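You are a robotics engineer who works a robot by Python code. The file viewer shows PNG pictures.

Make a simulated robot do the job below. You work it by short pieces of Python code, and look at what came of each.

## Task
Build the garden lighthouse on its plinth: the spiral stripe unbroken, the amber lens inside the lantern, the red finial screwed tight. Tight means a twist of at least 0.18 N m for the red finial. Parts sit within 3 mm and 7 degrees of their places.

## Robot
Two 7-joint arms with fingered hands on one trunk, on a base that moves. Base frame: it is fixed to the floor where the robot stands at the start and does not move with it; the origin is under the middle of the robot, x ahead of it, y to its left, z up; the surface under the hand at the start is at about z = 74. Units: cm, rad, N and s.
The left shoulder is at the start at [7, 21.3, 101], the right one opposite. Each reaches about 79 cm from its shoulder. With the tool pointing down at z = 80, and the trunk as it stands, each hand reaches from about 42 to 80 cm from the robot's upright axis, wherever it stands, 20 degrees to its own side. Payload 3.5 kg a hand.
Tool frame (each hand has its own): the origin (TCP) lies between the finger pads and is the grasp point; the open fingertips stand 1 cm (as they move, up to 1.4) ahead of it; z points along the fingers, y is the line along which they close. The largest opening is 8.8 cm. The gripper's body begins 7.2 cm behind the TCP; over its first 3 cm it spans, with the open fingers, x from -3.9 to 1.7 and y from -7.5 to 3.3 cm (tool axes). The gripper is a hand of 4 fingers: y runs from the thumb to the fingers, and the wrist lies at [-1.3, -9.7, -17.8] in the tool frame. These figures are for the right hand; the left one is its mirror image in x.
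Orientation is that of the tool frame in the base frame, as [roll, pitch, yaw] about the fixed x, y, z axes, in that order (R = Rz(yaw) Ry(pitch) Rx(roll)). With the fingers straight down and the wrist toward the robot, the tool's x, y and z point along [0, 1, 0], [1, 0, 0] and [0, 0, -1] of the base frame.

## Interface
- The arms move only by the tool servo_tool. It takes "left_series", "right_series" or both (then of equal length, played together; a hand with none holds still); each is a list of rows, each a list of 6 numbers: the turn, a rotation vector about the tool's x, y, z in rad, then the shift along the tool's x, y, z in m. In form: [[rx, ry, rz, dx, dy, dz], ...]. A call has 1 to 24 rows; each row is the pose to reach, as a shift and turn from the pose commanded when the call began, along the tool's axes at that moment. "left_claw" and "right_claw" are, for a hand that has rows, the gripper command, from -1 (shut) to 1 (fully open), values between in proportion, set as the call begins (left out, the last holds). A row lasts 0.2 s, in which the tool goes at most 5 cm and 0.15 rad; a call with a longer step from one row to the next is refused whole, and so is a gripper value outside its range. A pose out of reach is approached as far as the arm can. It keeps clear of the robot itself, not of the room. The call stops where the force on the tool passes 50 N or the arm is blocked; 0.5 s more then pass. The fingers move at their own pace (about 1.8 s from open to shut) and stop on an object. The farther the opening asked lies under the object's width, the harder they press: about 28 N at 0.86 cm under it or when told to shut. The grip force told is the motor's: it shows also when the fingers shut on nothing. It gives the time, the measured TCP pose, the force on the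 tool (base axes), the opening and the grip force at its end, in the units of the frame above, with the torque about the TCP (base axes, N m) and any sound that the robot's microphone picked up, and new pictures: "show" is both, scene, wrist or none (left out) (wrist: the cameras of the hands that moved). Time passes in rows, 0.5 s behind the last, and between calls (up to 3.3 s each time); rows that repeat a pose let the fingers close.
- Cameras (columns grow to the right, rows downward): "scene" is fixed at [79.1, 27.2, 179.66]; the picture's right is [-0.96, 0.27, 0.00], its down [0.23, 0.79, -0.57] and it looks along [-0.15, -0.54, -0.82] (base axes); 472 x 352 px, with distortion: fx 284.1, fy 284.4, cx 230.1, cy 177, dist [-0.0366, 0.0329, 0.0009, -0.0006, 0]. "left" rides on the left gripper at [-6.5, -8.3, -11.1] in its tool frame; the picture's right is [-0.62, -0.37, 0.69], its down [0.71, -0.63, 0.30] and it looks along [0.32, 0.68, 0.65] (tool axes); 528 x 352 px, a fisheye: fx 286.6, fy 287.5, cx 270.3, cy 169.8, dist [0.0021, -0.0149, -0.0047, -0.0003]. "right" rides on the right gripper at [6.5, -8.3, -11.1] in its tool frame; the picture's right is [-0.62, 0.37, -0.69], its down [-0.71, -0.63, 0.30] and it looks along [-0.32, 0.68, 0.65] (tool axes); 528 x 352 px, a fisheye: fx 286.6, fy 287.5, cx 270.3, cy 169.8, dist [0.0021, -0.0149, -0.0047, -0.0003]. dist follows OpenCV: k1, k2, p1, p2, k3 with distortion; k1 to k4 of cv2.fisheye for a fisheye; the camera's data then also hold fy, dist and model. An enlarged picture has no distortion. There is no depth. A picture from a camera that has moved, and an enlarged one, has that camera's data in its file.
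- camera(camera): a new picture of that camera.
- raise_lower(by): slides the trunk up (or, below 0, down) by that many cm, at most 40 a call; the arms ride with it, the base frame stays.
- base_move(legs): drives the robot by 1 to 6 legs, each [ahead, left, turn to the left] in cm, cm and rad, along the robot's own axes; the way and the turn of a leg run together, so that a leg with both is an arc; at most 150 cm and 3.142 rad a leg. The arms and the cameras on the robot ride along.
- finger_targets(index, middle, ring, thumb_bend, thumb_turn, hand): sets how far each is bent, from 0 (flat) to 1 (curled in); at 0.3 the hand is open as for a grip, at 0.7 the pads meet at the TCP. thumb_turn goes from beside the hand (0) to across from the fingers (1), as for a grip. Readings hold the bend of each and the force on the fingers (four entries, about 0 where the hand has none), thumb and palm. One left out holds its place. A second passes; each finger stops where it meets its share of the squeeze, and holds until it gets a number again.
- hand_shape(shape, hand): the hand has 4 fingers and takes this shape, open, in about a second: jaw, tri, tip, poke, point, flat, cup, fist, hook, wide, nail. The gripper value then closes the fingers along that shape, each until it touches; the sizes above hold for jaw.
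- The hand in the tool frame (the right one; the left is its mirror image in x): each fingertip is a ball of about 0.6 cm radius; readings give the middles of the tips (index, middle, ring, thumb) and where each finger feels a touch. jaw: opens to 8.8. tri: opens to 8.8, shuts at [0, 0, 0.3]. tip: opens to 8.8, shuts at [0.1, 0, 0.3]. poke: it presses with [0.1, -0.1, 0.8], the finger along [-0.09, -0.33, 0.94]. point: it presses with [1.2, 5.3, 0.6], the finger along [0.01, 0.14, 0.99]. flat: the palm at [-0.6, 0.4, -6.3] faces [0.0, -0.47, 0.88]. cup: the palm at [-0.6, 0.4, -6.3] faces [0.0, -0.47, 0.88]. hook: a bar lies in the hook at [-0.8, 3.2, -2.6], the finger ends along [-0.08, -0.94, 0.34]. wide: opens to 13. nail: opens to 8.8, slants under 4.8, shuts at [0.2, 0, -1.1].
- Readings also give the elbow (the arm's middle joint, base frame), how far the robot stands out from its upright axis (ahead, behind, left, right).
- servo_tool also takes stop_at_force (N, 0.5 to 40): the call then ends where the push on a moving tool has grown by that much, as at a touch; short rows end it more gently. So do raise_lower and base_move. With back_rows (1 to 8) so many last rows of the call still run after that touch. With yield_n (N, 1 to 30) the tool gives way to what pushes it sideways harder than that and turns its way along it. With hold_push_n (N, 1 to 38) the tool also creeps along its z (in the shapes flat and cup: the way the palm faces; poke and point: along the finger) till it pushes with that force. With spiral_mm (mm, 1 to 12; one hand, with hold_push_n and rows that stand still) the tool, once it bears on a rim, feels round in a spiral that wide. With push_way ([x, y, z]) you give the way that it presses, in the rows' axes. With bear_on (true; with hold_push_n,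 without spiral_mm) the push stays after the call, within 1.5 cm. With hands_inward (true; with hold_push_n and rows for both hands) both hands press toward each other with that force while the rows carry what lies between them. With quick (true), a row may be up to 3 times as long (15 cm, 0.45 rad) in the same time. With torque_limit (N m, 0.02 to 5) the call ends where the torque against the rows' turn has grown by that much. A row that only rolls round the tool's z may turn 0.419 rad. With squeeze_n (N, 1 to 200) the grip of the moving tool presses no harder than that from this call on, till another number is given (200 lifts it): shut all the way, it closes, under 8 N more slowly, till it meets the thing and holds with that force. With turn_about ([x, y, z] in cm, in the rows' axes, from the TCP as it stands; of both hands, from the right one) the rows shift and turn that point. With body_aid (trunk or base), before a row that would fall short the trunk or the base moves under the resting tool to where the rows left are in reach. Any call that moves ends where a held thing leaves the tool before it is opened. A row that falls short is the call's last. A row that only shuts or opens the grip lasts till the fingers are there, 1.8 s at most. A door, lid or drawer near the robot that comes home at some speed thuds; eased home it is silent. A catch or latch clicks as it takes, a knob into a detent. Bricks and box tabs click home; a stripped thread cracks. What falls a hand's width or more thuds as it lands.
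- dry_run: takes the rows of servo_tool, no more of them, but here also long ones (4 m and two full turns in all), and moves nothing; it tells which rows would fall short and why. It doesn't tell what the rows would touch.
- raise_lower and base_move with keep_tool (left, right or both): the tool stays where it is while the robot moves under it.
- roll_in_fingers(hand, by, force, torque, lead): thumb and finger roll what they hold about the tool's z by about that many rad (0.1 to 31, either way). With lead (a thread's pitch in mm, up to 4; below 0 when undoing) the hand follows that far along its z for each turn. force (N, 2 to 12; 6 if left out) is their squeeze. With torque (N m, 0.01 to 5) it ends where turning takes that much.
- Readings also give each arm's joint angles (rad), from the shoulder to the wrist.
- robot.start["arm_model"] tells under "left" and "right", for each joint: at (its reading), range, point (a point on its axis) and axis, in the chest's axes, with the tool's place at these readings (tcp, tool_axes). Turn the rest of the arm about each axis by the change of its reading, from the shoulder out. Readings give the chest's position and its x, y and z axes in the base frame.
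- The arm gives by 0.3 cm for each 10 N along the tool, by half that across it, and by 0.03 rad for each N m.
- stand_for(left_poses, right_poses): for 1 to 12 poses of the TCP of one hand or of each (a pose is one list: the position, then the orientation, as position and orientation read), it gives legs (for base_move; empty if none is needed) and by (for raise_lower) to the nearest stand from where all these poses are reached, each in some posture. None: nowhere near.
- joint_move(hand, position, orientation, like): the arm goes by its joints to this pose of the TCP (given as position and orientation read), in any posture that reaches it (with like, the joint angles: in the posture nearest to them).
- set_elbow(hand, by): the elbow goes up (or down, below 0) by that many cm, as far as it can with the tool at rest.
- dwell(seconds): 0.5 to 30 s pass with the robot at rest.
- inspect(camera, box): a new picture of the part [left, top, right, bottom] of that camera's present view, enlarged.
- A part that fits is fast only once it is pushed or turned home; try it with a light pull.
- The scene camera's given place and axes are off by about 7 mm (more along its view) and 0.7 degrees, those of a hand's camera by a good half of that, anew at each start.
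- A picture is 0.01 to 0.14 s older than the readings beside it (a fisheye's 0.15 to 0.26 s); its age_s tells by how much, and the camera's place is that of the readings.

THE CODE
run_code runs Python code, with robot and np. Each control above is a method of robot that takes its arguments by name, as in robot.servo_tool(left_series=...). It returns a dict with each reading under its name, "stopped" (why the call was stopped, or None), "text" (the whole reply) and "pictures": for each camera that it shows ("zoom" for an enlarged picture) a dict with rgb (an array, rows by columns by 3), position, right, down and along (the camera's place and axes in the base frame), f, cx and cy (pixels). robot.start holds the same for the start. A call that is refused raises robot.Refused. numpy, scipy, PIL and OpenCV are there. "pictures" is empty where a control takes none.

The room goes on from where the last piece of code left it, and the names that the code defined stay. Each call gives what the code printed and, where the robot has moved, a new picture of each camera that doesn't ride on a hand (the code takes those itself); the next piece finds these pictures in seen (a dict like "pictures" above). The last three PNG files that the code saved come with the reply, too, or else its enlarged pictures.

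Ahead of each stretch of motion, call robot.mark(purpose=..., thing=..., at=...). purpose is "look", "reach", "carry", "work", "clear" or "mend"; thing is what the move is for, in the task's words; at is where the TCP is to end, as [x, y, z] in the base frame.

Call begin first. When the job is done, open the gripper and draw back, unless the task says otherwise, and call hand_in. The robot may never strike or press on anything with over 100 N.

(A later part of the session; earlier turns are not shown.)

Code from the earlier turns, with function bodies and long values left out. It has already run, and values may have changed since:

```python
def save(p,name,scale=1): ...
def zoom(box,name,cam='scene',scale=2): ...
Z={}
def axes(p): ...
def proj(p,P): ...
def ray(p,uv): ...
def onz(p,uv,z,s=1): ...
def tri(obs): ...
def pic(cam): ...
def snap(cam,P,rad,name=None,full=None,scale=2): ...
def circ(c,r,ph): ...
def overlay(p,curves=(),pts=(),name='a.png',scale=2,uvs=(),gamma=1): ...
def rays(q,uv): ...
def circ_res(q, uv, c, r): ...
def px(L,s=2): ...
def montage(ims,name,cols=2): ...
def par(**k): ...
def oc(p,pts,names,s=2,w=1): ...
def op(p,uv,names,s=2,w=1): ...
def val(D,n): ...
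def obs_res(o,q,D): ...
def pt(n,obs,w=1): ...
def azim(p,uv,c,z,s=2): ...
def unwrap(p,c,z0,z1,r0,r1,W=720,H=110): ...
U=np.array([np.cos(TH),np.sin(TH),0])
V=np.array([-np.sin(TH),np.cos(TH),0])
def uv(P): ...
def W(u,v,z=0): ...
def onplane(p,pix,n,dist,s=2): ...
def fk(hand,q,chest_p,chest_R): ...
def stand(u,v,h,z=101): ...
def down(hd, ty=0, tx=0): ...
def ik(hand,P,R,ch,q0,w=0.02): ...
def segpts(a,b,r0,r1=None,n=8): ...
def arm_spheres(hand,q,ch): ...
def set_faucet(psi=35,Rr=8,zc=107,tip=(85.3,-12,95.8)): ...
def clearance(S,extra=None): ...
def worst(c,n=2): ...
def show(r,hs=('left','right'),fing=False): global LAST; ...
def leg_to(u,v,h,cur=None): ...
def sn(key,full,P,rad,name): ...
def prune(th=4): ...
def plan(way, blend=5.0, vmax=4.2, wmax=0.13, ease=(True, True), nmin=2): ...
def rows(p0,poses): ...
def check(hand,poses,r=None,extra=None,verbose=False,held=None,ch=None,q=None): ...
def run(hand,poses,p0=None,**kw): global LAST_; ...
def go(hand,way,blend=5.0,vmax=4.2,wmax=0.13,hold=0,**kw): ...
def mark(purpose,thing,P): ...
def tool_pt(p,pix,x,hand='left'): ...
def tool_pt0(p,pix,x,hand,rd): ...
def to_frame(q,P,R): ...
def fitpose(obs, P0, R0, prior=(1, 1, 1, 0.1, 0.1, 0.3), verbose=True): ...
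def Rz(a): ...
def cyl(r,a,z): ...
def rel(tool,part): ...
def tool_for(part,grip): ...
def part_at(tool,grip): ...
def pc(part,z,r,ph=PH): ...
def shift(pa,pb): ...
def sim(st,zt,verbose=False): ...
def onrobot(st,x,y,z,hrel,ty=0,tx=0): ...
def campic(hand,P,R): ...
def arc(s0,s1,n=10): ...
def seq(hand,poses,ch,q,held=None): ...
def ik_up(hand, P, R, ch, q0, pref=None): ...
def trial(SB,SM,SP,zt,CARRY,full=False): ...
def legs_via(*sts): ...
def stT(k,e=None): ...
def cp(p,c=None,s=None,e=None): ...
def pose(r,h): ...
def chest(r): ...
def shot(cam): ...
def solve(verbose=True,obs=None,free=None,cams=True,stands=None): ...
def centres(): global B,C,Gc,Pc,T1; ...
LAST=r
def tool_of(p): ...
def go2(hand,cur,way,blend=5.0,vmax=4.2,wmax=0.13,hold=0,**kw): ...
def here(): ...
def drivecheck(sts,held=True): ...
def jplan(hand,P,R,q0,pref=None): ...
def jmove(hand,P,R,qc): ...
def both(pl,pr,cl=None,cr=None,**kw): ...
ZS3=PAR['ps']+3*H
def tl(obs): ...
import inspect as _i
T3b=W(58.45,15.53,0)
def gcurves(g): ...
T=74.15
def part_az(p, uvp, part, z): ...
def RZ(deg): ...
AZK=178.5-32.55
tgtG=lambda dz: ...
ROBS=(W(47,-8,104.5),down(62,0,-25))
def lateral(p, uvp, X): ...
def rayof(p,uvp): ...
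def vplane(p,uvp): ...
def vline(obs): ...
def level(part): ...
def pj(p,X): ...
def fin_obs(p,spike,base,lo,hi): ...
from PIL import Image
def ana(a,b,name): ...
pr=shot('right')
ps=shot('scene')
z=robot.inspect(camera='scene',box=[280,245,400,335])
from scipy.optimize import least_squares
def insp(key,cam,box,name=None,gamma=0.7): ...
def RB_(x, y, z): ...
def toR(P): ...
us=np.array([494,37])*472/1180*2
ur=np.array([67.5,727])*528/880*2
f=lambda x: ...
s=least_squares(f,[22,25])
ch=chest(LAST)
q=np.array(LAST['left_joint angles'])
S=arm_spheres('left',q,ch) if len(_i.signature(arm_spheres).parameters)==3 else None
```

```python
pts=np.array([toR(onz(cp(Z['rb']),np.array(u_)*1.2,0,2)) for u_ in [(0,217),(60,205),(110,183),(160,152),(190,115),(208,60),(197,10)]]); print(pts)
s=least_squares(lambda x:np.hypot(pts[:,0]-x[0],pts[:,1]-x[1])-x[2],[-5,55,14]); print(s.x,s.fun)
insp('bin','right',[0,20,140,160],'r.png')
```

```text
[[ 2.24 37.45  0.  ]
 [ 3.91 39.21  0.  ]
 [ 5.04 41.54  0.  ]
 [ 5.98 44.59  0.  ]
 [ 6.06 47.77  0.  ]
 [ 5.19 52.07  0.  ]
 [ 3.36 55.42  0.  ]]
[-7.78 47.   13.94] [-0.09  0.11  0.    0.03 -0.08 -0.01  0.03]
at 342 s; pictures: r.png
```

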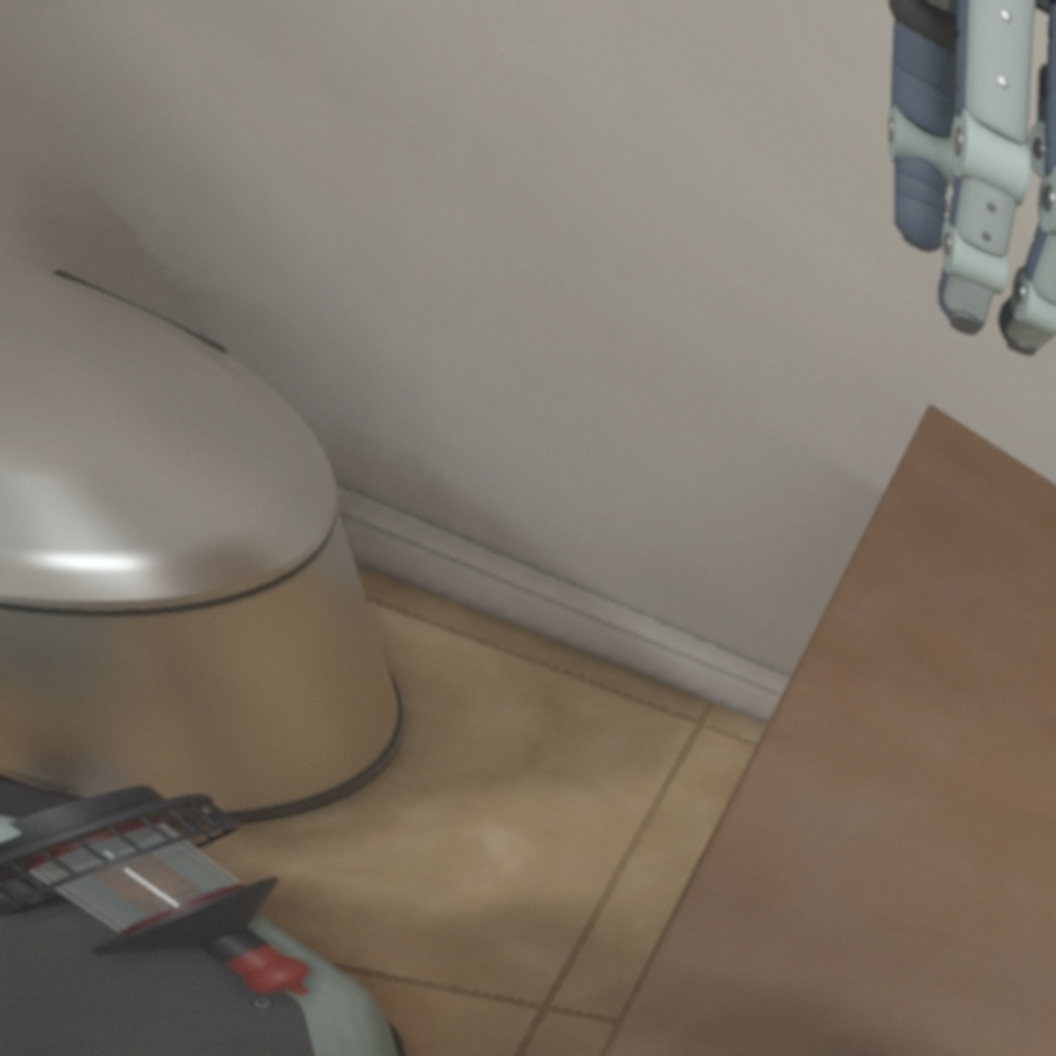

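```python
insp('as1','right',[0,110,50,185],'r.png',0.6)
ZB=25.8
ax=np.array([np.cos(np.radians(-25))*0.98,np.sin(np.radians(-25))*0.98,-0.19])
def dirR(v): return RB_(*v)-RB_(0,0,0)
def frame_z(zv,xhint=(0,0,1)):
    zv=np.array(zv,float); zv/=np.linalg.norm(zv); x=np.array(xhint,float); x=x-zv*(x@zv); x/=np.linalg.norm(x); return np.stack([x,np.cross(zv,x),zv],1)
A0=(RB_(4.5,22.5,ZB+5.7),frame_z(dirR(ax)))
ob=[('p',Z['bin'],(303,991),(0,0,14.6)),('c',Z['bin'],[(97,950),(277,879),(190,908)],(7.45,4.28)),('p',Z['bin'],(186,915),(0,0,7.45)),
    ('c',Z['bin'],[(236,822),(160,842),(90,866),(20,895)],(3.74,5.3)),('c',Z['bin'],[(0,850),(70,808),(145,787)],(0,3.97))]
A1=fitpose(ob,A0[0],A0[1],prior=(3,3,1,0.3,0.3,0.003))
print(toR(A1[0]),toR(A1[0]+14.6*A1[1][:,2]))
def acurves(A): return [pc(A,0,3.97),pc(A,1.87,5.43),pc(A,3.74,5.32),pc(A,7.62,4.28),pc(A,10.93,1.19),pc(A,14.6,0.15)]
overlay(Z['bin'],acurves(A1),name='r2.png',scale=2,gamma=0.6)
```

```text
fit [15.26 38.9  32.82] axis [ 0.74 -0.39 -0.54] az -15.1 sd [0.06 0.15 0.33 0.01 0.02 0.  ] rms [0.6, 10.9, 2.5, 5.8, 4.0]
[ 5.54 23.1  32.82] [16.44 17.39 24.95]
at 344 s; pictures: r.png, r2.png
```

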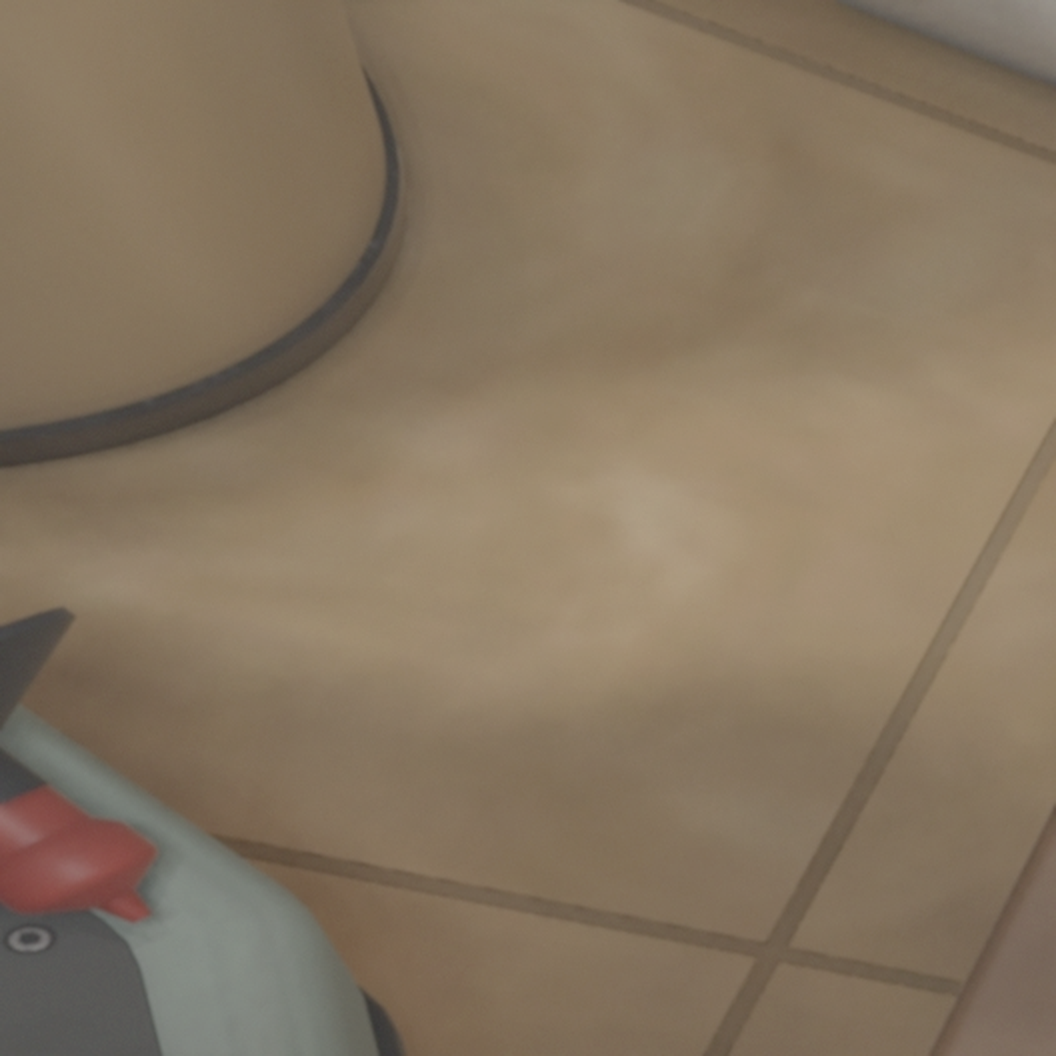

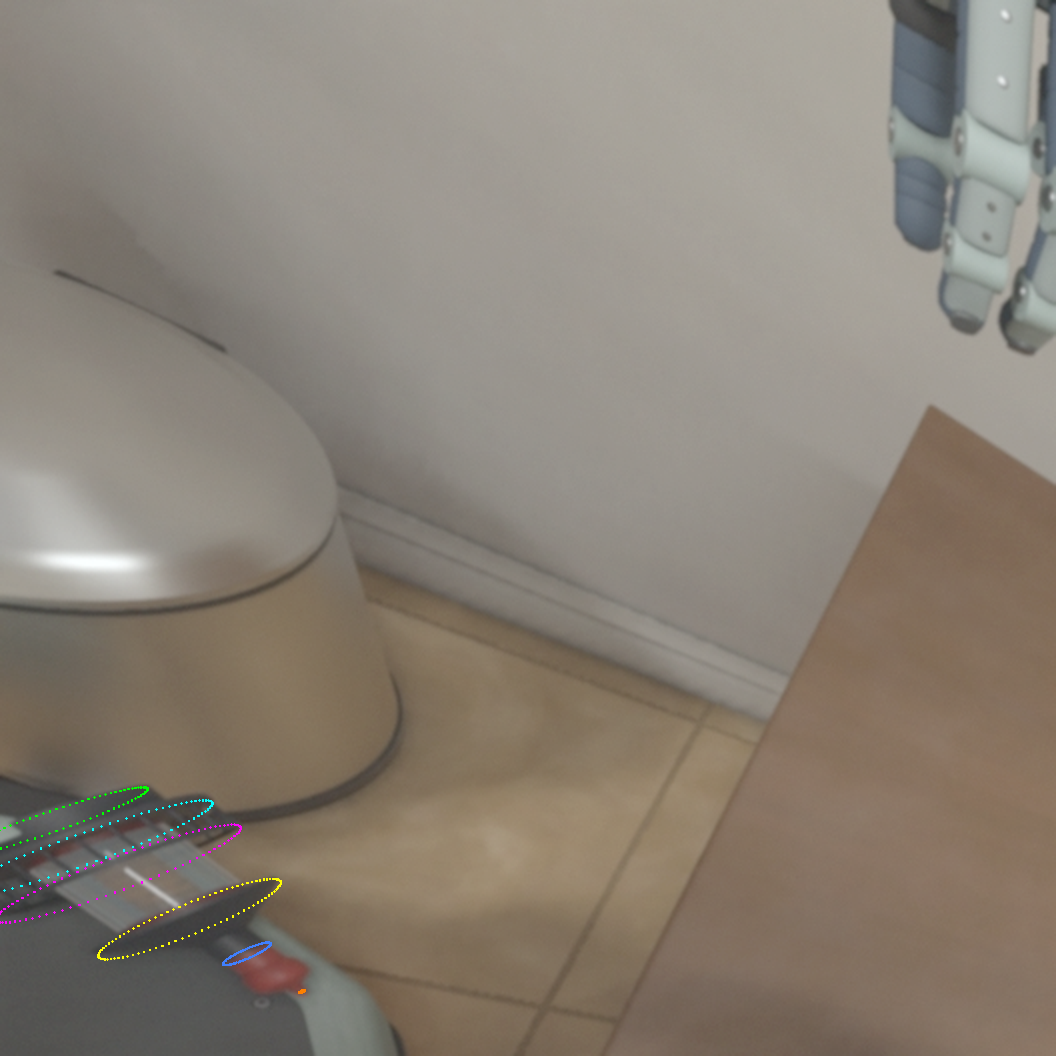

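```python
def spheres(hand,q,ch):
    return arm_spheres(hand,q,ch)
S=spheres('left',q,ch); print({k:(len(v),v[0]) for k,v in S.items()})
print(ik('left',*pose(LAST,'left'),ch,q))
```

```text
{'upper': (8, (array([ 33.97,  22.42, 116.8 ]), np.float64(6.0))), 'fore': (11, (array([ 51.73,  27.82, 139.92]), np.float64(5.5))), 'wrist': (7, (array([ 62.93,  23.82, 116.57]), np.float64(4.7))), 'cam': (4, (array([ 54.85,  20.39, 111.12]), np.float64(2.5))), 'fing': (6, (array([ 61.33,   7.43, 111.22]), np.float64(2.8)))}
(array([ 2.74,  0.43, -0.75,  2.28, -1.13, -0.44, -1.47]), np.float64(5.567641378734889e-07))
at 344 s; pictures: none, as the robot has not moved
```

```python
def low_clear(hand,q,ch):
    S=arm_spheres(hand,q,ch); out={}
    zc=ch[0][2]
    for nm,L in S.items():
        for c,rr in L:
            p=toR(c)
            def box(lo,hi): 
                d=np.maximum(np.maximum(np.array(lo)-p,p-np.array(hi)),0); return np.linalg.norm(d)-rr
            def cylz(cx,cy,r_,z0,z1):
                dr=max(np.hypot(p[0]-cx,p[1]-cy)-r_,0); dz=max(z0-p[2],p[2]-z1,0); return np.hypot(dr,dz)-rr
            D={'table':box([35.5,-90,60],[100,62,74.2]),'bin':cylz(-7.8,47,14.5,0,60),'col':box([-25,-12,0],[-6,12,zc]),'base':cylz(0,0,26.5,0,26),
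               'wall':69-p[1]-rr,'tower':min(cylz(48.9,0,6.4,74,85),cylz(48.9,0,5,85,100.6))}
            if nm!='upper': D['trunk']=box([-12,-15,zc-22],[14,15,zc+12])
            for k,v in D.items():
                if k not in out or v<out[k][0]: out[k]=(round(float(v),1),nm)
    return out
def low_check(hand,poses,ch,q,verbose=False):
    worst={}; emax=0
    for P,R in poses:
        q,e=ik(hand,P,R,ch,q); emax=max(emax,e)
        c=low_clear(hand,q,ch)
        if verbose: print(toR(P),q,round(e,3),'elb',toR(arm_spheres(hand,q,ch)['fore'][0][0]))
        for k,v in c.items():
            if k not in worst or v[0]<worst[k][0]: worst[k]=v
    print('err',round(emax,3),'q',q,sorted([(v[0],k,v[1]) for k,v in worst.items()])); return q
PL,RL=pose(LAST,'left')
LOOK=(RB_(12,24,50),down(60,0,25))
way=[(PL,RL),(RB_(27,34,84),down(-15,0,0)),(RB_(19,29,64),down(30,0,18)),LOOK]
ppA=plan(way,blend=8,vmax=3.8,wmax=0.125); print(len(ppA))
qA=low_check('left',ppA,ch,q,True)
print(robot.dry_run(left_series=rows((PL,RL),ppA[:24]))['text'])
```

```text
21
[ 36.72  23.88 103.48] [ 2.73  0.43 -0.78  2.3  -1.12 -0.42 -1.5 ] 0.0 elb [ 19.15  35.67 139.69]
[ 35.82  24.82 101.67] [ 2.71  0.44 -0.82  2.35 -1.1  -0.36 -1.54] 0.0 elb [ 19.48  35.9  139.37]
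[34.46 26.23 98.95] [ 2.67  0.46 -0.88  2.41 -1.06 -0.27 -1.6 ] 0.0 elb [ 20.08  36.59 138.55]
[33.11 27.64 96.24] [ 2.62  0.5  -0.92  2.45 -1.04 -0.17 -1.66] 0.0 elb [ 20.71  37.66 137.35]
[31.75 29.05 93.53] [ 2.56  0.56 -0.94  2.48 -1.01 -0.06 -1.7 ] 0.0 elb [ 21.26  39.06 135.76]
[30.4  30.46 90.82] [ 2.5   0.63 -0.94  2.5  -1.    0.06 -1.73] 0.0 elb [ 21.62  40.67 133.81]
[29.06 31.69 88.07] [ 2.43  0.71 -0.92  2.5  -0.98  0.19 -1.74] 0.0 elb [ 21.75  42.4  131.49]
[27.74 32.48 85.27] [ 2.35  0.8  -0.86  2.49 -0.95  0.33 -1.74] 0.0 elb [ 21.59  44.16 128.79]
[26.47 32.81 82.41] [ 2.26  0.9  -0.77  2.47 -0.91  0.47 -1.72] 0.0 elb [ 21.05  45.83 125.76]
[25.23 32.69 79.52] [ 2.14  1.01 -0.63  2.44 -0.84  0.6  -1.68] 0.0 elb [ 20.08  47.3  122.5 ]
[24.05 32.15 76.61] [ 1.98  1.11 -0.43  2.4  -0.76  0.73 -1.61] 0.0 elb [ 18.88  48.39 119.06]
[22.88 31.43 73.71] [ 1.71  1.12 -0.18  2.35 -0.74  0.84 -1.49] 0.0 elb [ 19.55  48.16 115.67]
[21.72 30.7  70.8 ] [ 1.5   1.04 -0.01  2.28 -0.7   0.94 -1.29] 0.0 elb [ 21.5   46.85 112.76]
[20.5  29.92 67.85] [ 1.35  0.98  0.14  2.2  -0.55  1.01 -1.03] 0.0 elb [ 22.6   45.63 110.21]
[19.2  29.06 64.83] [ 1.2   0.95  0.31  2.11 -0.34  1.04 -0.76] 0.0 elb [ 22.6   44.77 107.61]
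[17.8  28.11 61.76] [ 1.04  0.91  0.48  2.01 -0.16  1.05 -0.52] 0.0 elb [ 22.11  43.81 104.81]
[16.3  27.07 58.62] [ 0.88  0.86  0.63  1.9  -0.04  1.03 -0.33] 0.0 elb [ 21.26  42.61 101.92]
[14.72 25.94 55.44] [ 0.74  0.8   0.74  1.77  0.02  0.99 -0.17] 0.0 elb [20.1  41.17 99.12]
[13.36 24.97 52.72] [ 0.63  0.74  0.82  1.65  0.06  0.95 -0.06] 0.0 elb [18.9  39.76 96.88]
[12.45 24.32 50.91] [0.56 0.7  0.87 1.56 0.07 0.91 0.01] 0.0 elb [18.   38.72 95.47]
[12. 24. 50.] [0.53 0.68 0.9  1.51 0.08 0.89 0.04] 0.0 elb [17.52 38.17 94.8 ]
err 0.0 q [0.53 0.68 0.9  1.51 0.08 0.89 0.04] [(3.4, 'table', 'fing'), (9.2, 'trunk', 'cam'), (9.9, 'col', 'upper'), (10.7, 'bin', 'wrist'), (15.1, 'wall', 'upper'), (15.4, 'tower', 'fing'), (20.9, 'base', 'fing')]
every row is in reach
left fingertips at the last pose, as now bent (base frame): [[42.4, 22.2, 48.5], [41.7, 23.5, 48.5], [40.2, 24.2, 54.3], [37.5, 20.4, 51.0]]
at 346 s; pictures: scene
```

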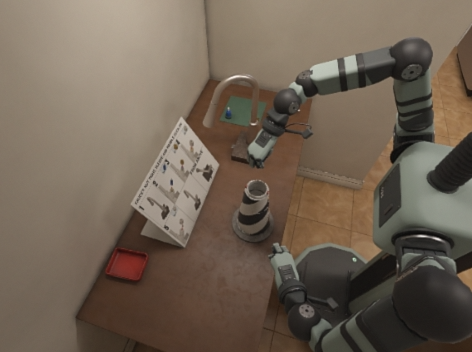

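```python
way=[(PL,RL),(RB_(25.5,34,84),down(-15,0,0)),(RB_(17.5,29,64),down(30,0,18)),LOOK]
ppA=plan(way,blend=8,vmax=3.6,wmax=0.12); print(len(ppA))
qA=low_check('left',ppA,ch,q)
for zt in (42,36,31,29):
    pp=list(ppA[1::2])+[LOOK,(RB_(10,20.6,zt),down(62,0,25))]
    print(zt,robot.dry_run(left_series=rows((PL,RL),pp))['text'])
```

```text
22
err 0.199 q [ 2.83  2.43 -1.03  1.51 -0.17  0.86 -1.05] [(4.9, 'table', 'fing'), (9.1, 'trunk', 'cam'), (9.9, 'col', 'upper'), (10.7, 'bin', 'wrist'), (12.5, 'wall', 'upper'), (15.4, 'tower', 'fing'), (20.9, 'base', 'fing')]
42 every row is in reach
left fingertips at the last pose, as now bent (base frame): [[38.8, 20.5, 40.5], [38.1, 21.8, 40.5], [36.6, 22.4, 46.3], [34.0, 18.6, 42.9]]
36 left hand would fall short: row 13 (row 13: the arm is stretched; short by 1.3 cm and 0.0 rad; the last pose is in reach with the trunk moved by -10.0 cm; with body_aid the robot looks for a place from which the rows are in reach)
left fingertips at the last pose, as now bent (base frame): [[38.9, 20.5, 34.5], [38.1, 21.8, 34.5], [36.6, 22.4, 40.3], [34.1, 18.6, 36.9]]
31 left hand would fall short: row 13 (row 13: the arm is stretched; short by 6.5 cm and 0.017 rad; the last pose is in reach with the trunk moved by -15.0 cm; with body_aid the robot looks for a place from which the rows are in reach)
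left fingertips at the last pose, as now bent (base frame): [[38.9, 20.5, 29.5], [38.1, 21.8, 29.5], [36.6, 22.4, 35.3], [34.1, 18.6, 31.9]]
29 left hand would fall short: row 13 (row 13: the arm is stretched; short by 8.3 cm and 0.0 rad; the last pose is in reach with the trunk moved by -15.0 cm; with body_aid the robot looks for a place from which the rows are in reach)
left fingertips at the last pose, as now bent (base frame): [[38.9, 20.5, 27.5], [38.1, 21.8, 27.5], [36.6, 22.4, 33.3], [34.1, 18.5, 29.9]]
at 349 s; pictures: scene
```

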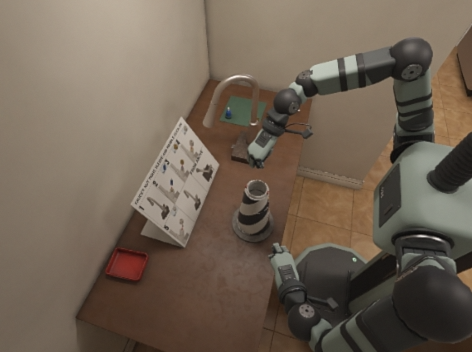

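```python
PR,RR=pose(LAST,'right')
ppR=plan([(PR,RR),(W(52,2,112),down(62,0,-14)),ROBS],blend=6,vmax=3.4)
check('right',ppR)
mark('mend','fallen gallery with lantern',ROBS[0])
r=run('right',list(ppR),right_claw=0.5)
way=[(PL,RL),(RB_(27,34,84),down(-15,0,0)),(RB_(19,29,64),down(30,0,18)),LOOK]
ppA=plan(way,blend=8,vmax=3.6,wmax=0.12); print(len(ppA))
PL,RL=pose(LAST,'left')
d=robot.dry_run(left_series=rows((PL,RL),ppA)); print(d['text'])
if 'every row is in reach' in d['text']:
    mark('mend','fallen gallery with lantern',LOOK[0])
    r=run('left',list(ppA)+[ppA[-1]]*(24-len(ppA) if len(ppA)>22 else 2),left_claw=1); show(r,('left',),True)
    print(toR(pose(LAST,'left')[0]))
```

```text
ik err 0.00 q end [ 2.86  0.57 -0.67  2.26 -0.92 -0.49 -1.5 ] [(0.8, 'rod', 'fing'), (1.2, 'roof', 'fing'), (4.7, 'lantern', 'fing'), (6.0, 'lens', 'fing'), (8.0, 'rail', 'fing')]
t 352.1 stopped: None base [ 9.59 15.83] -0.3 chest z 116.89 {}
  right uv [ 47.1   -8.36 104.47] hd 62.0 z [ 0.21  0.37 -0.9 ] F [0.4, 0.7, -0.3] M [0.03, -0.01, 0.03] w 6.6 grip 0.1 q [2.747, 0.463, -0.752, 2.257, -1.124, -0.461, -1.482] elb [ 28.23 -20.48 139.51]
   tips [[0.01, 3.87, 0.28], [-0.82, -0.34, -4.03], [-2.05, -0.62, -4.72], [0.01, -4.02, 0.25]] bend [0.4, 0.93, 0.95, 0.39, 1.0] ff [0.1, 0.0, 0.0, 0.0, 0.0, 0.0] {}
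22
every row is in reach
left fingertips at the last pose, as now bent (base frame): [[42.3, 22.2, 48.6], [41.6, 23.5, 48.6], [40.1, 24.2, 54.4], [37.4, 20.4, 51.1]]
t 357.8 stopped: None base [ 9.59 15.83] -0.3 chest z 116.68 {}
  left uv [21.52 39.81 50.02] hd 59.9 z [-0.21 -0.37 -0.91] F [0.2, 0.1, 0.0] M [0.01, -0.02, -0.02] w 8.7 grip 0.1 q [0.518, 0.684, 0.901, 1.517, 0.065, 0.894, 0.023] elb [27.3  54.   94.36]
   tips [[-0.68, 4.69, 0.28], [0.72, 4.95, 0.3], [2.05, -0.61, -4.68], [-0.09, -5.01, 0.13]] bend [0.31, 0.3, 0.95, 0.33, 0.97] ff [0.0, 0.1, 0.1, 0.0, 0.0, 0.0] {}
t 357.8 stopped: None base [ 9.59 15.83] -0.3 chest z 116.68 {}
  left uv [21.52 39.81 50.02] hd 59.9 z [-0.21 -0.37 -0.91] F [0.2, 0.1, 0.0] M [0.01, -0.02, -0.02] w 8.7 grip 0.1 q [0.518, 0.684, 0.901, 1.517, 0.065, 0.894, 0.023] elb [27.3  54.   94.36]
   tips [[-0.68, 4.69, 0.28], [0.72, 4.95, 0.3], [2.05, -0.61, -4.68], [-0.09, -5.01, 0.13]] bend [0.31, 0.3, 0.95, 0.33, 0.97] ff [0.0, 0.1, 0.1, 0.0, 0.0, 0.0] {}
[11.8  24.05 50.02]
at 358 s; pictures: scene
```

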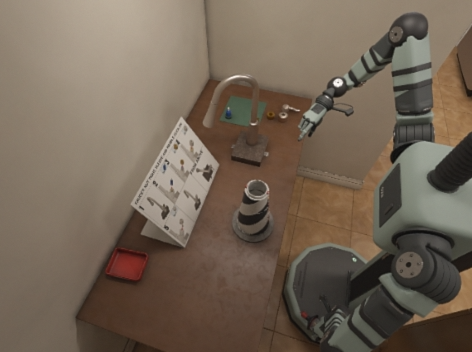

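```python
pl=shot('left'); ps=shot('scene'); save(pl,'l.png',2)
Ac=RB_(10,20.5,30)
sn('A',pl,Ac,11,'l2.png'); sn('As',ps,Ac,14,'s.png')
```

```text
at 358 s; pictures: l.png, l2.png, s.png
```

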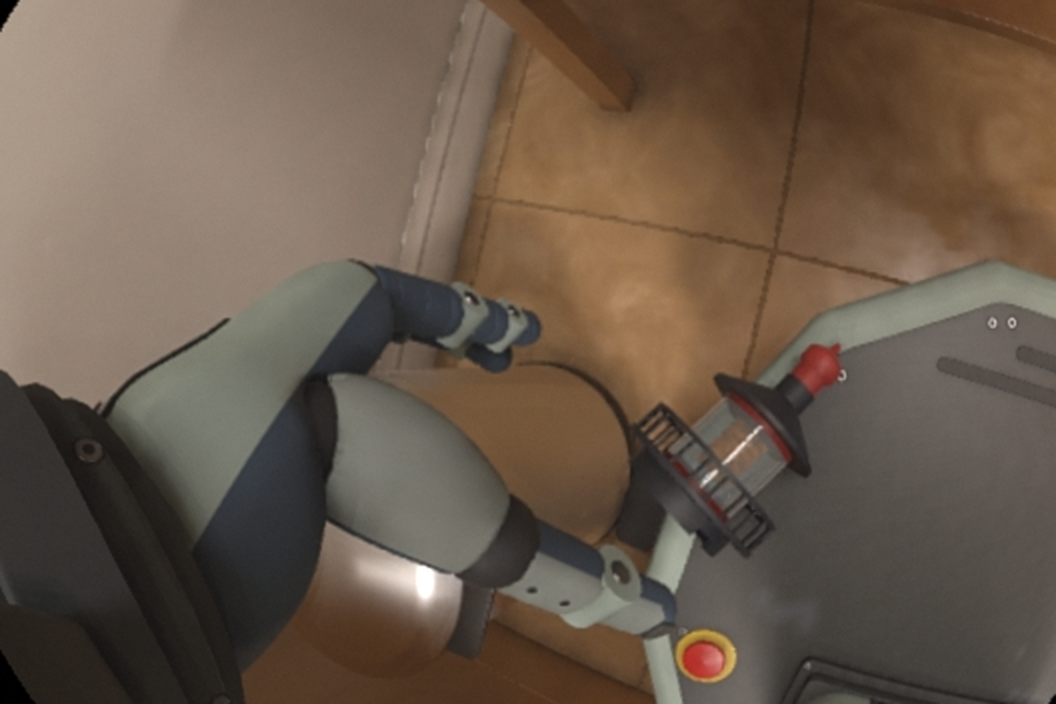

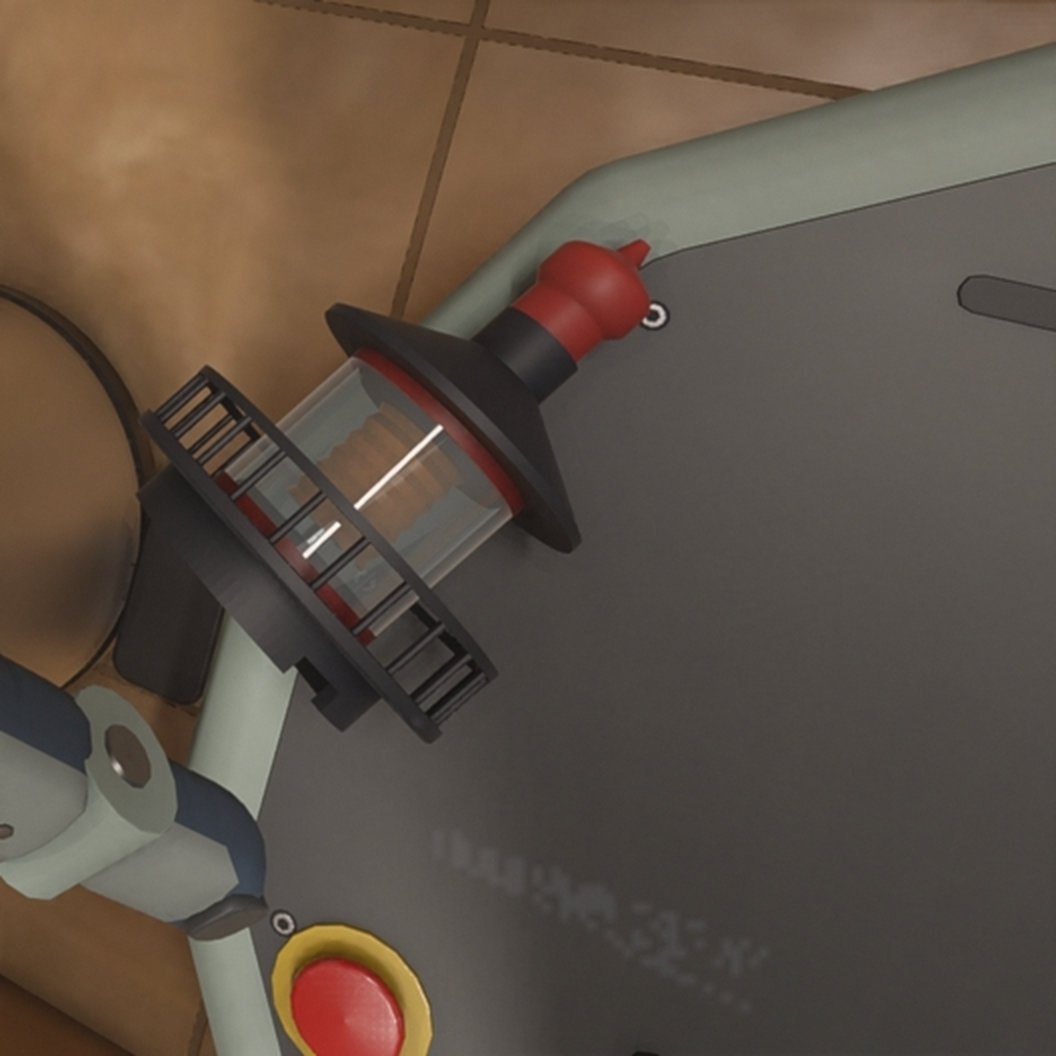

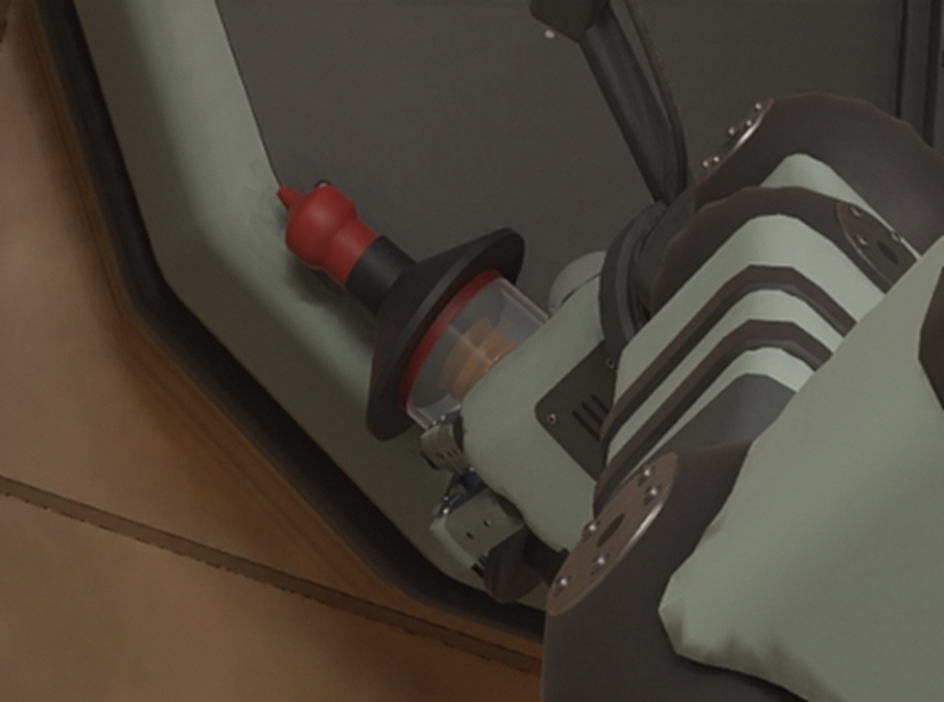

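```python
ob=[('p',Z['A'],(646,246),(0,0,14.6)),
    ('p',Z['A'],((331+574)/2,(309+548)/2),(0,0,7.45)),('c',Z['A'],[(335,304),(580,541),(400,335),(540,470)],(7.62,4.28)),
    ('p',Z['A'],((208+497)/2,(366+674)/2),(0,0,3.74)),('c',Z['A'],[(208,366),(497,674),(290,443),(360,513),(430,591)],(3.74,5.32)),
    ('c',Z['A'],[(147,411),(441,735),(215,490),(300,575),(380,665)],(1.87,5.43)),
    ('c',Z['A'],[(138,493),(344,731),(190,565),(250,637)],(0,3.97)),
    ('p',Z['A'],(546,334),(0,0,10.93)),
    ('p',Z['As'],(281,191),(0,0,14.6)),('p',Z['As'],((516+381)/2,(233+439)/2),(0,0,7.45)),
    ('p',Z['as1'],(142,916),(0,0,14.6))]
A1=fitpose(ob,A0[0],A0[1],prior=(3,3,3,0.3,0.3,0.003))
def rep(A): 
    a=toR(A[0]); b=toR(A[0]+14.6*A[1][:,2]); d=(b-a)/14.6
    print('bottom',a,'spike',b,'az',np.degrees(np.arctan2(d[1],d[0])),'slope',np.degrees(np.arcsin(d[2])),'lantern mid',a+5.5*d)
rep(A1)
for z_,r_ in ((1.42,5.43),(3.74,5.32),(7.3,4.28),(12.4,1.4),(14.6,0.15)):
    c=np.array(pc(A1,z_,r_)); i=c[:,2].argmin(); print(z_,toR(c[i]))
overlay(Z['A'],acurves(A1),name='l.png',scale=2,gamma=0.6)
overlay(Z['As'],acurves(A1),name='s.png',scale=2,gamma=0.6)
```

```text
fit [14.5  39.34 31.29] axis [ 0.82 -0.48 -0.33] az 15.5 sd [0.03 0.02 0.07 0.01 0.01 0.  ] rms [0.9, 3.6, 1.9, 4.7, 1.5, 2.9, 1.5, 2.4, 1.4, 2.9, 5.2]
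bottom [ 4.78 23.53 31.29] spike [16.72 16.65 26.47] az -29.964821307606798 slope -19.300535661269762 lantern mid [ 9.28 20.94 29.47]
1.42 [ 4.45 23.86 25.7 ]
3.74 [ 6.38 22.75 25.04]
7.3 [ 9.57 20.88 24.84]
12.4 [14.54 17.94 25.87]
14.6 [16.68 16.68 26.32]
at 358 s; pictures: l.png, s.png
```

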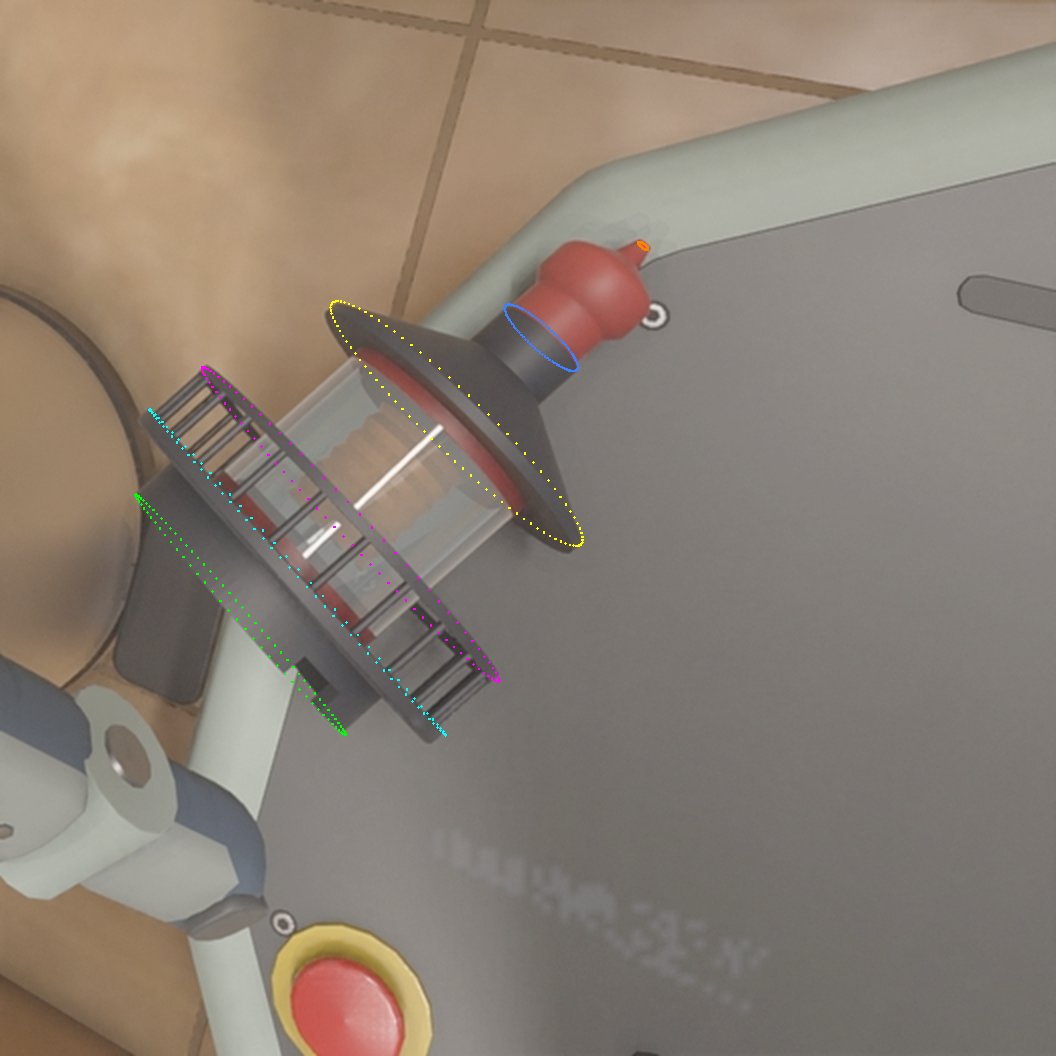

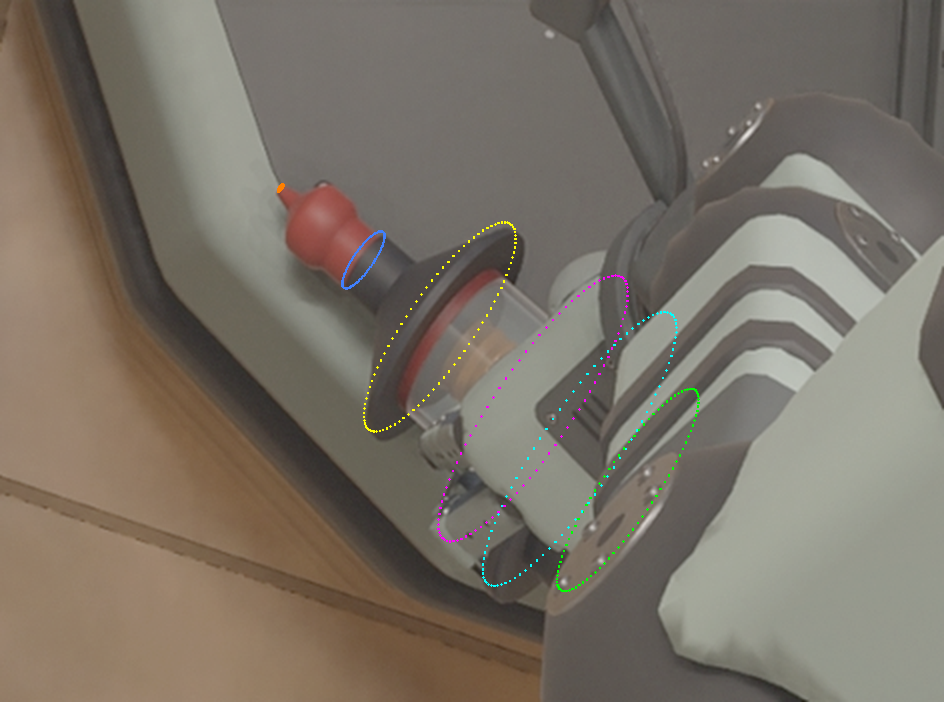

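```python
def on_cyl(p,uvp,A,r_):
    # first hit of the ray with the cylinder of radius r_ about A's axis -> azimuth, height
    o,d=rayof(p,uvp); o=A[1].T@(o-A[0]); d=A[1].T@d
    a=d[:2]@d[:2]; b=2*o[:2]@d[:2]; c=o[:2]@o[:2]-r_**2; disc=b*b-4*a*c
    if disc<0: return None
    t=(-b-np.sqrt(disc))/(2*a); X=o+t*d; return round(np.degrees(np.arctan2(X[1],X[0])),1),round(X[2],2)
A1=(A1[0],frame_z(A1[1][:,2]))   # x = most upward direction
for u_ in [(283,672),(303,656),(330,685),(312,700),(272,540),(310,585),(354,632),(388,668)]:
    print(u_,on_cyl(Z['A'],u_,A1,3.97),on_cyl(Z['A'],u_,A1,5.15))
print('y axis in robot frame',toR(A1[0]+A1[1][:,1])-toR(A1[0]))
sn('An',pl,A1[0]+A1[1]@[2,-3,1],3,'l.png')
```

```text
(283, 672) (np.float64(24.5), np.float64(-0.01)) (np.float64(17.4), np.float64(0.05))
(303, 656) (np.float64(25.0), np.float64(0.6)) (np.float64(17.8), np.float64(0.63))
(330, 685) (np.float64(40.7), np.float64(0.61)) (np.float64(28.0), np.float64(0.64))
(312, 700) (np.float64(40.3), np.float64(0.05)) (np.float64(27.8), np.float64(0.11))
(272, 540) (np.float64(-10.2), np.float64(1.9)) (np.float64(-7.9), np.float64(1.88))
(310, 585) (np.float64(8.8), np.float64(1.84)) (np.float64(6.1), np.float64(1.83))
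(354, 632) (np.float64(30.9), np.float64(1.87)) (np.float64(21.8), np.float64(1.85))
(388, 668) (np.float64(54.4), np.float64(1.91)) (np.float64(35.5), np.float64(1.88))
y axis in robot frame [-0.5  -0.87  0.  ]
at 358 s; pictures: l.png
```

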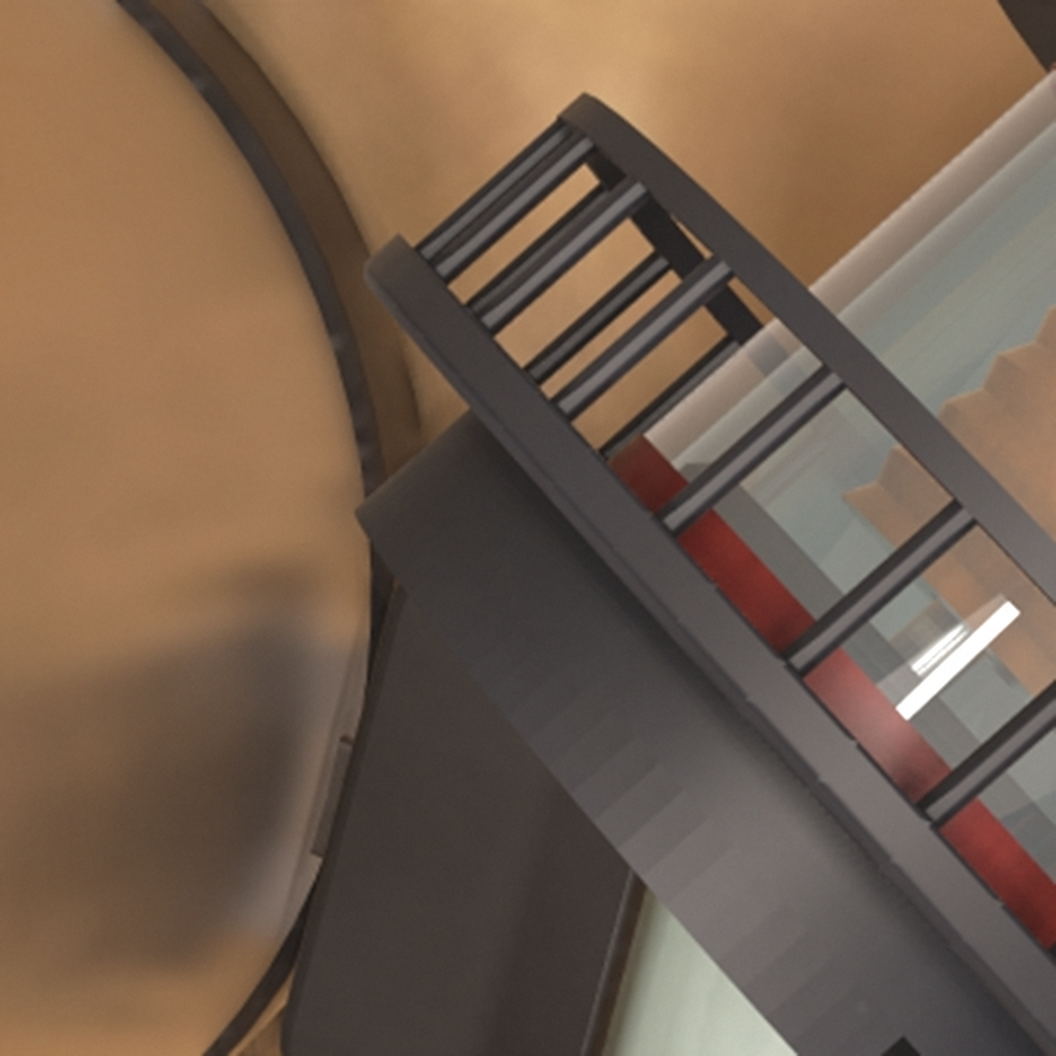

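```python
A1=(A1[0],A1[1]@RZ(36.0))     # part x axis now points at the notch
def side_grip(A,rho,zc=5.55,depth=0.2):
    # tool pose for the left hand: x = -axis, palm direction at azimuth -(36+rho) from the notch
    a=np.radians(-(36+rho)); back=A[1]@np.array([np.cos(a),np.sin(a),0])
    z=-back; x=-A[1][:,2]; y=np.cross(z,x)
    return (A[0]+zc*A[1][:,2]-depth*z+0.2*y,np.stack([x,y,z],1))
ch=chest(LAST); qL=np.array(LAST['left_joint angles'])
chlow=(ch[0]-[0,0,16],ch[1])
for rho in (12,22,32):
    Gp=side_grip(A1,rho); pre=(Gp[0]-9*Gp[1][:,2],Gp[1]); pre_hi=(pre[0]+[0,0,16],pre[1])
    print('rho',rho,toR(Gp[0]),toR(pre_hi[0]))
    q1_=low_check('left',plan([pose(LAST,'left'),pre_hi]),ch,qL)
    q2_=low_check('left',plan([pre,Gp],vmax=2),chlow,q1_)
    grip=rel(Gp,A1)
    pl_=tool_for((T3b+[0,0,ZS3+3],RZ(AZK+180)),grip); pl2=tool_for((T3b+[0,0,ZS3+3],RZ(AZK)),grip)
    for c in (pl_,pl2):
        zt=c[1][:,2]; print('  place phi',round(np.degrees(np.arctan2(zt@V,zt@U)),1))
```

```text
rho 12 [ 9.48 21.09 29.6 ] [12.94 21.26 53.91]
err 0.0 q [0.14 0.47 1.88 1.4  1.3  1.43 0.29] [(9.8, 'col', 'upper'), (10.4, 'trunk', 'fore'), (10.8, 'table', 'fore'), (10.9, 'bin', 'fing'), (21.4, 'base', 'fing'), (22.4, 'tower', 'fore'), (25.3, 'wall', 'upper')]
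err 0.0 q [0.25 0.32 1.41 1.   0.71 1.1  0.07] [(2.7, 'base', 'fing'), (8.7, 'trunk', 'fore'), (9.8, 'col', 'upper'), (11.1, 'bin', 'fing'), (11.1, 'table', 'fore'), (26.5, 'tower', 'fore'), (31.3, 'wall', 'upper')]
  place phi 130.5
  place phi -49.5
rho 22 [ 9.48 21.12 29.56] [13.56 22.67 53.44]
err 0.0 q [0.41 0.58 1.51 1.46 1.14 0.99 0.35] [(8.7, 'table', 'fore'), (9.8, 'col', 'upper'), (11.0, 'bin', 'fing'), (12.0, 'trunk', 'fore'), (21.4, 'base', 'fing'), (22.1, 'tower', 'fore'), (25.2, 'wall', 'fore')]
err 0.0 q [0.33 0.39 1.33 1.06 0.73 0.86 0.12] [(1.8, 'base', 'fing'), (8.8, 'table', 'fore'), (9.8, 'col', 'upper'), (10.1, 'trunk', 'fore'), (10.8, 'bin', 'fing'), (25.5, 'tower', 'fore'), (28.6, 'wall', 'upper')]
  place phi 120.5
  place phi -59.5
rho 32 [ 9.48 21.14 29.52] [14.04 24.01 52.72]
err 0.0 q [0.61 0.64 1.23 1.45 0.9  0.64 0.29] [(7.5, 'table', 'fore'), (9.8, 'col', 'upper'), (10.8, 'bin', 'fing'), (14.2, 'trunk', 'fore'), (21.2, 'base', 'fing'), (23.3, 'tower', 'cam'), (24.9, 'wall', 'fore')]
err 0.0 q [0.43 0.42 1.17 1.08 0.68 0.57 0.18] [(1.0, 'base', 'fing'), (7.4, 'table', 'fore'), (9.8, 'col', 'upper'), (10.5, 'bin', 'fing'), (11.0, 'trunk', 'fore'), (26.5, 'tower', 'fore'), (27.0, 'wall', 'upper')]
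  place phi 110.5
  place phi -69.5
at 358 s; pictures: none, as the robot has not moved
```

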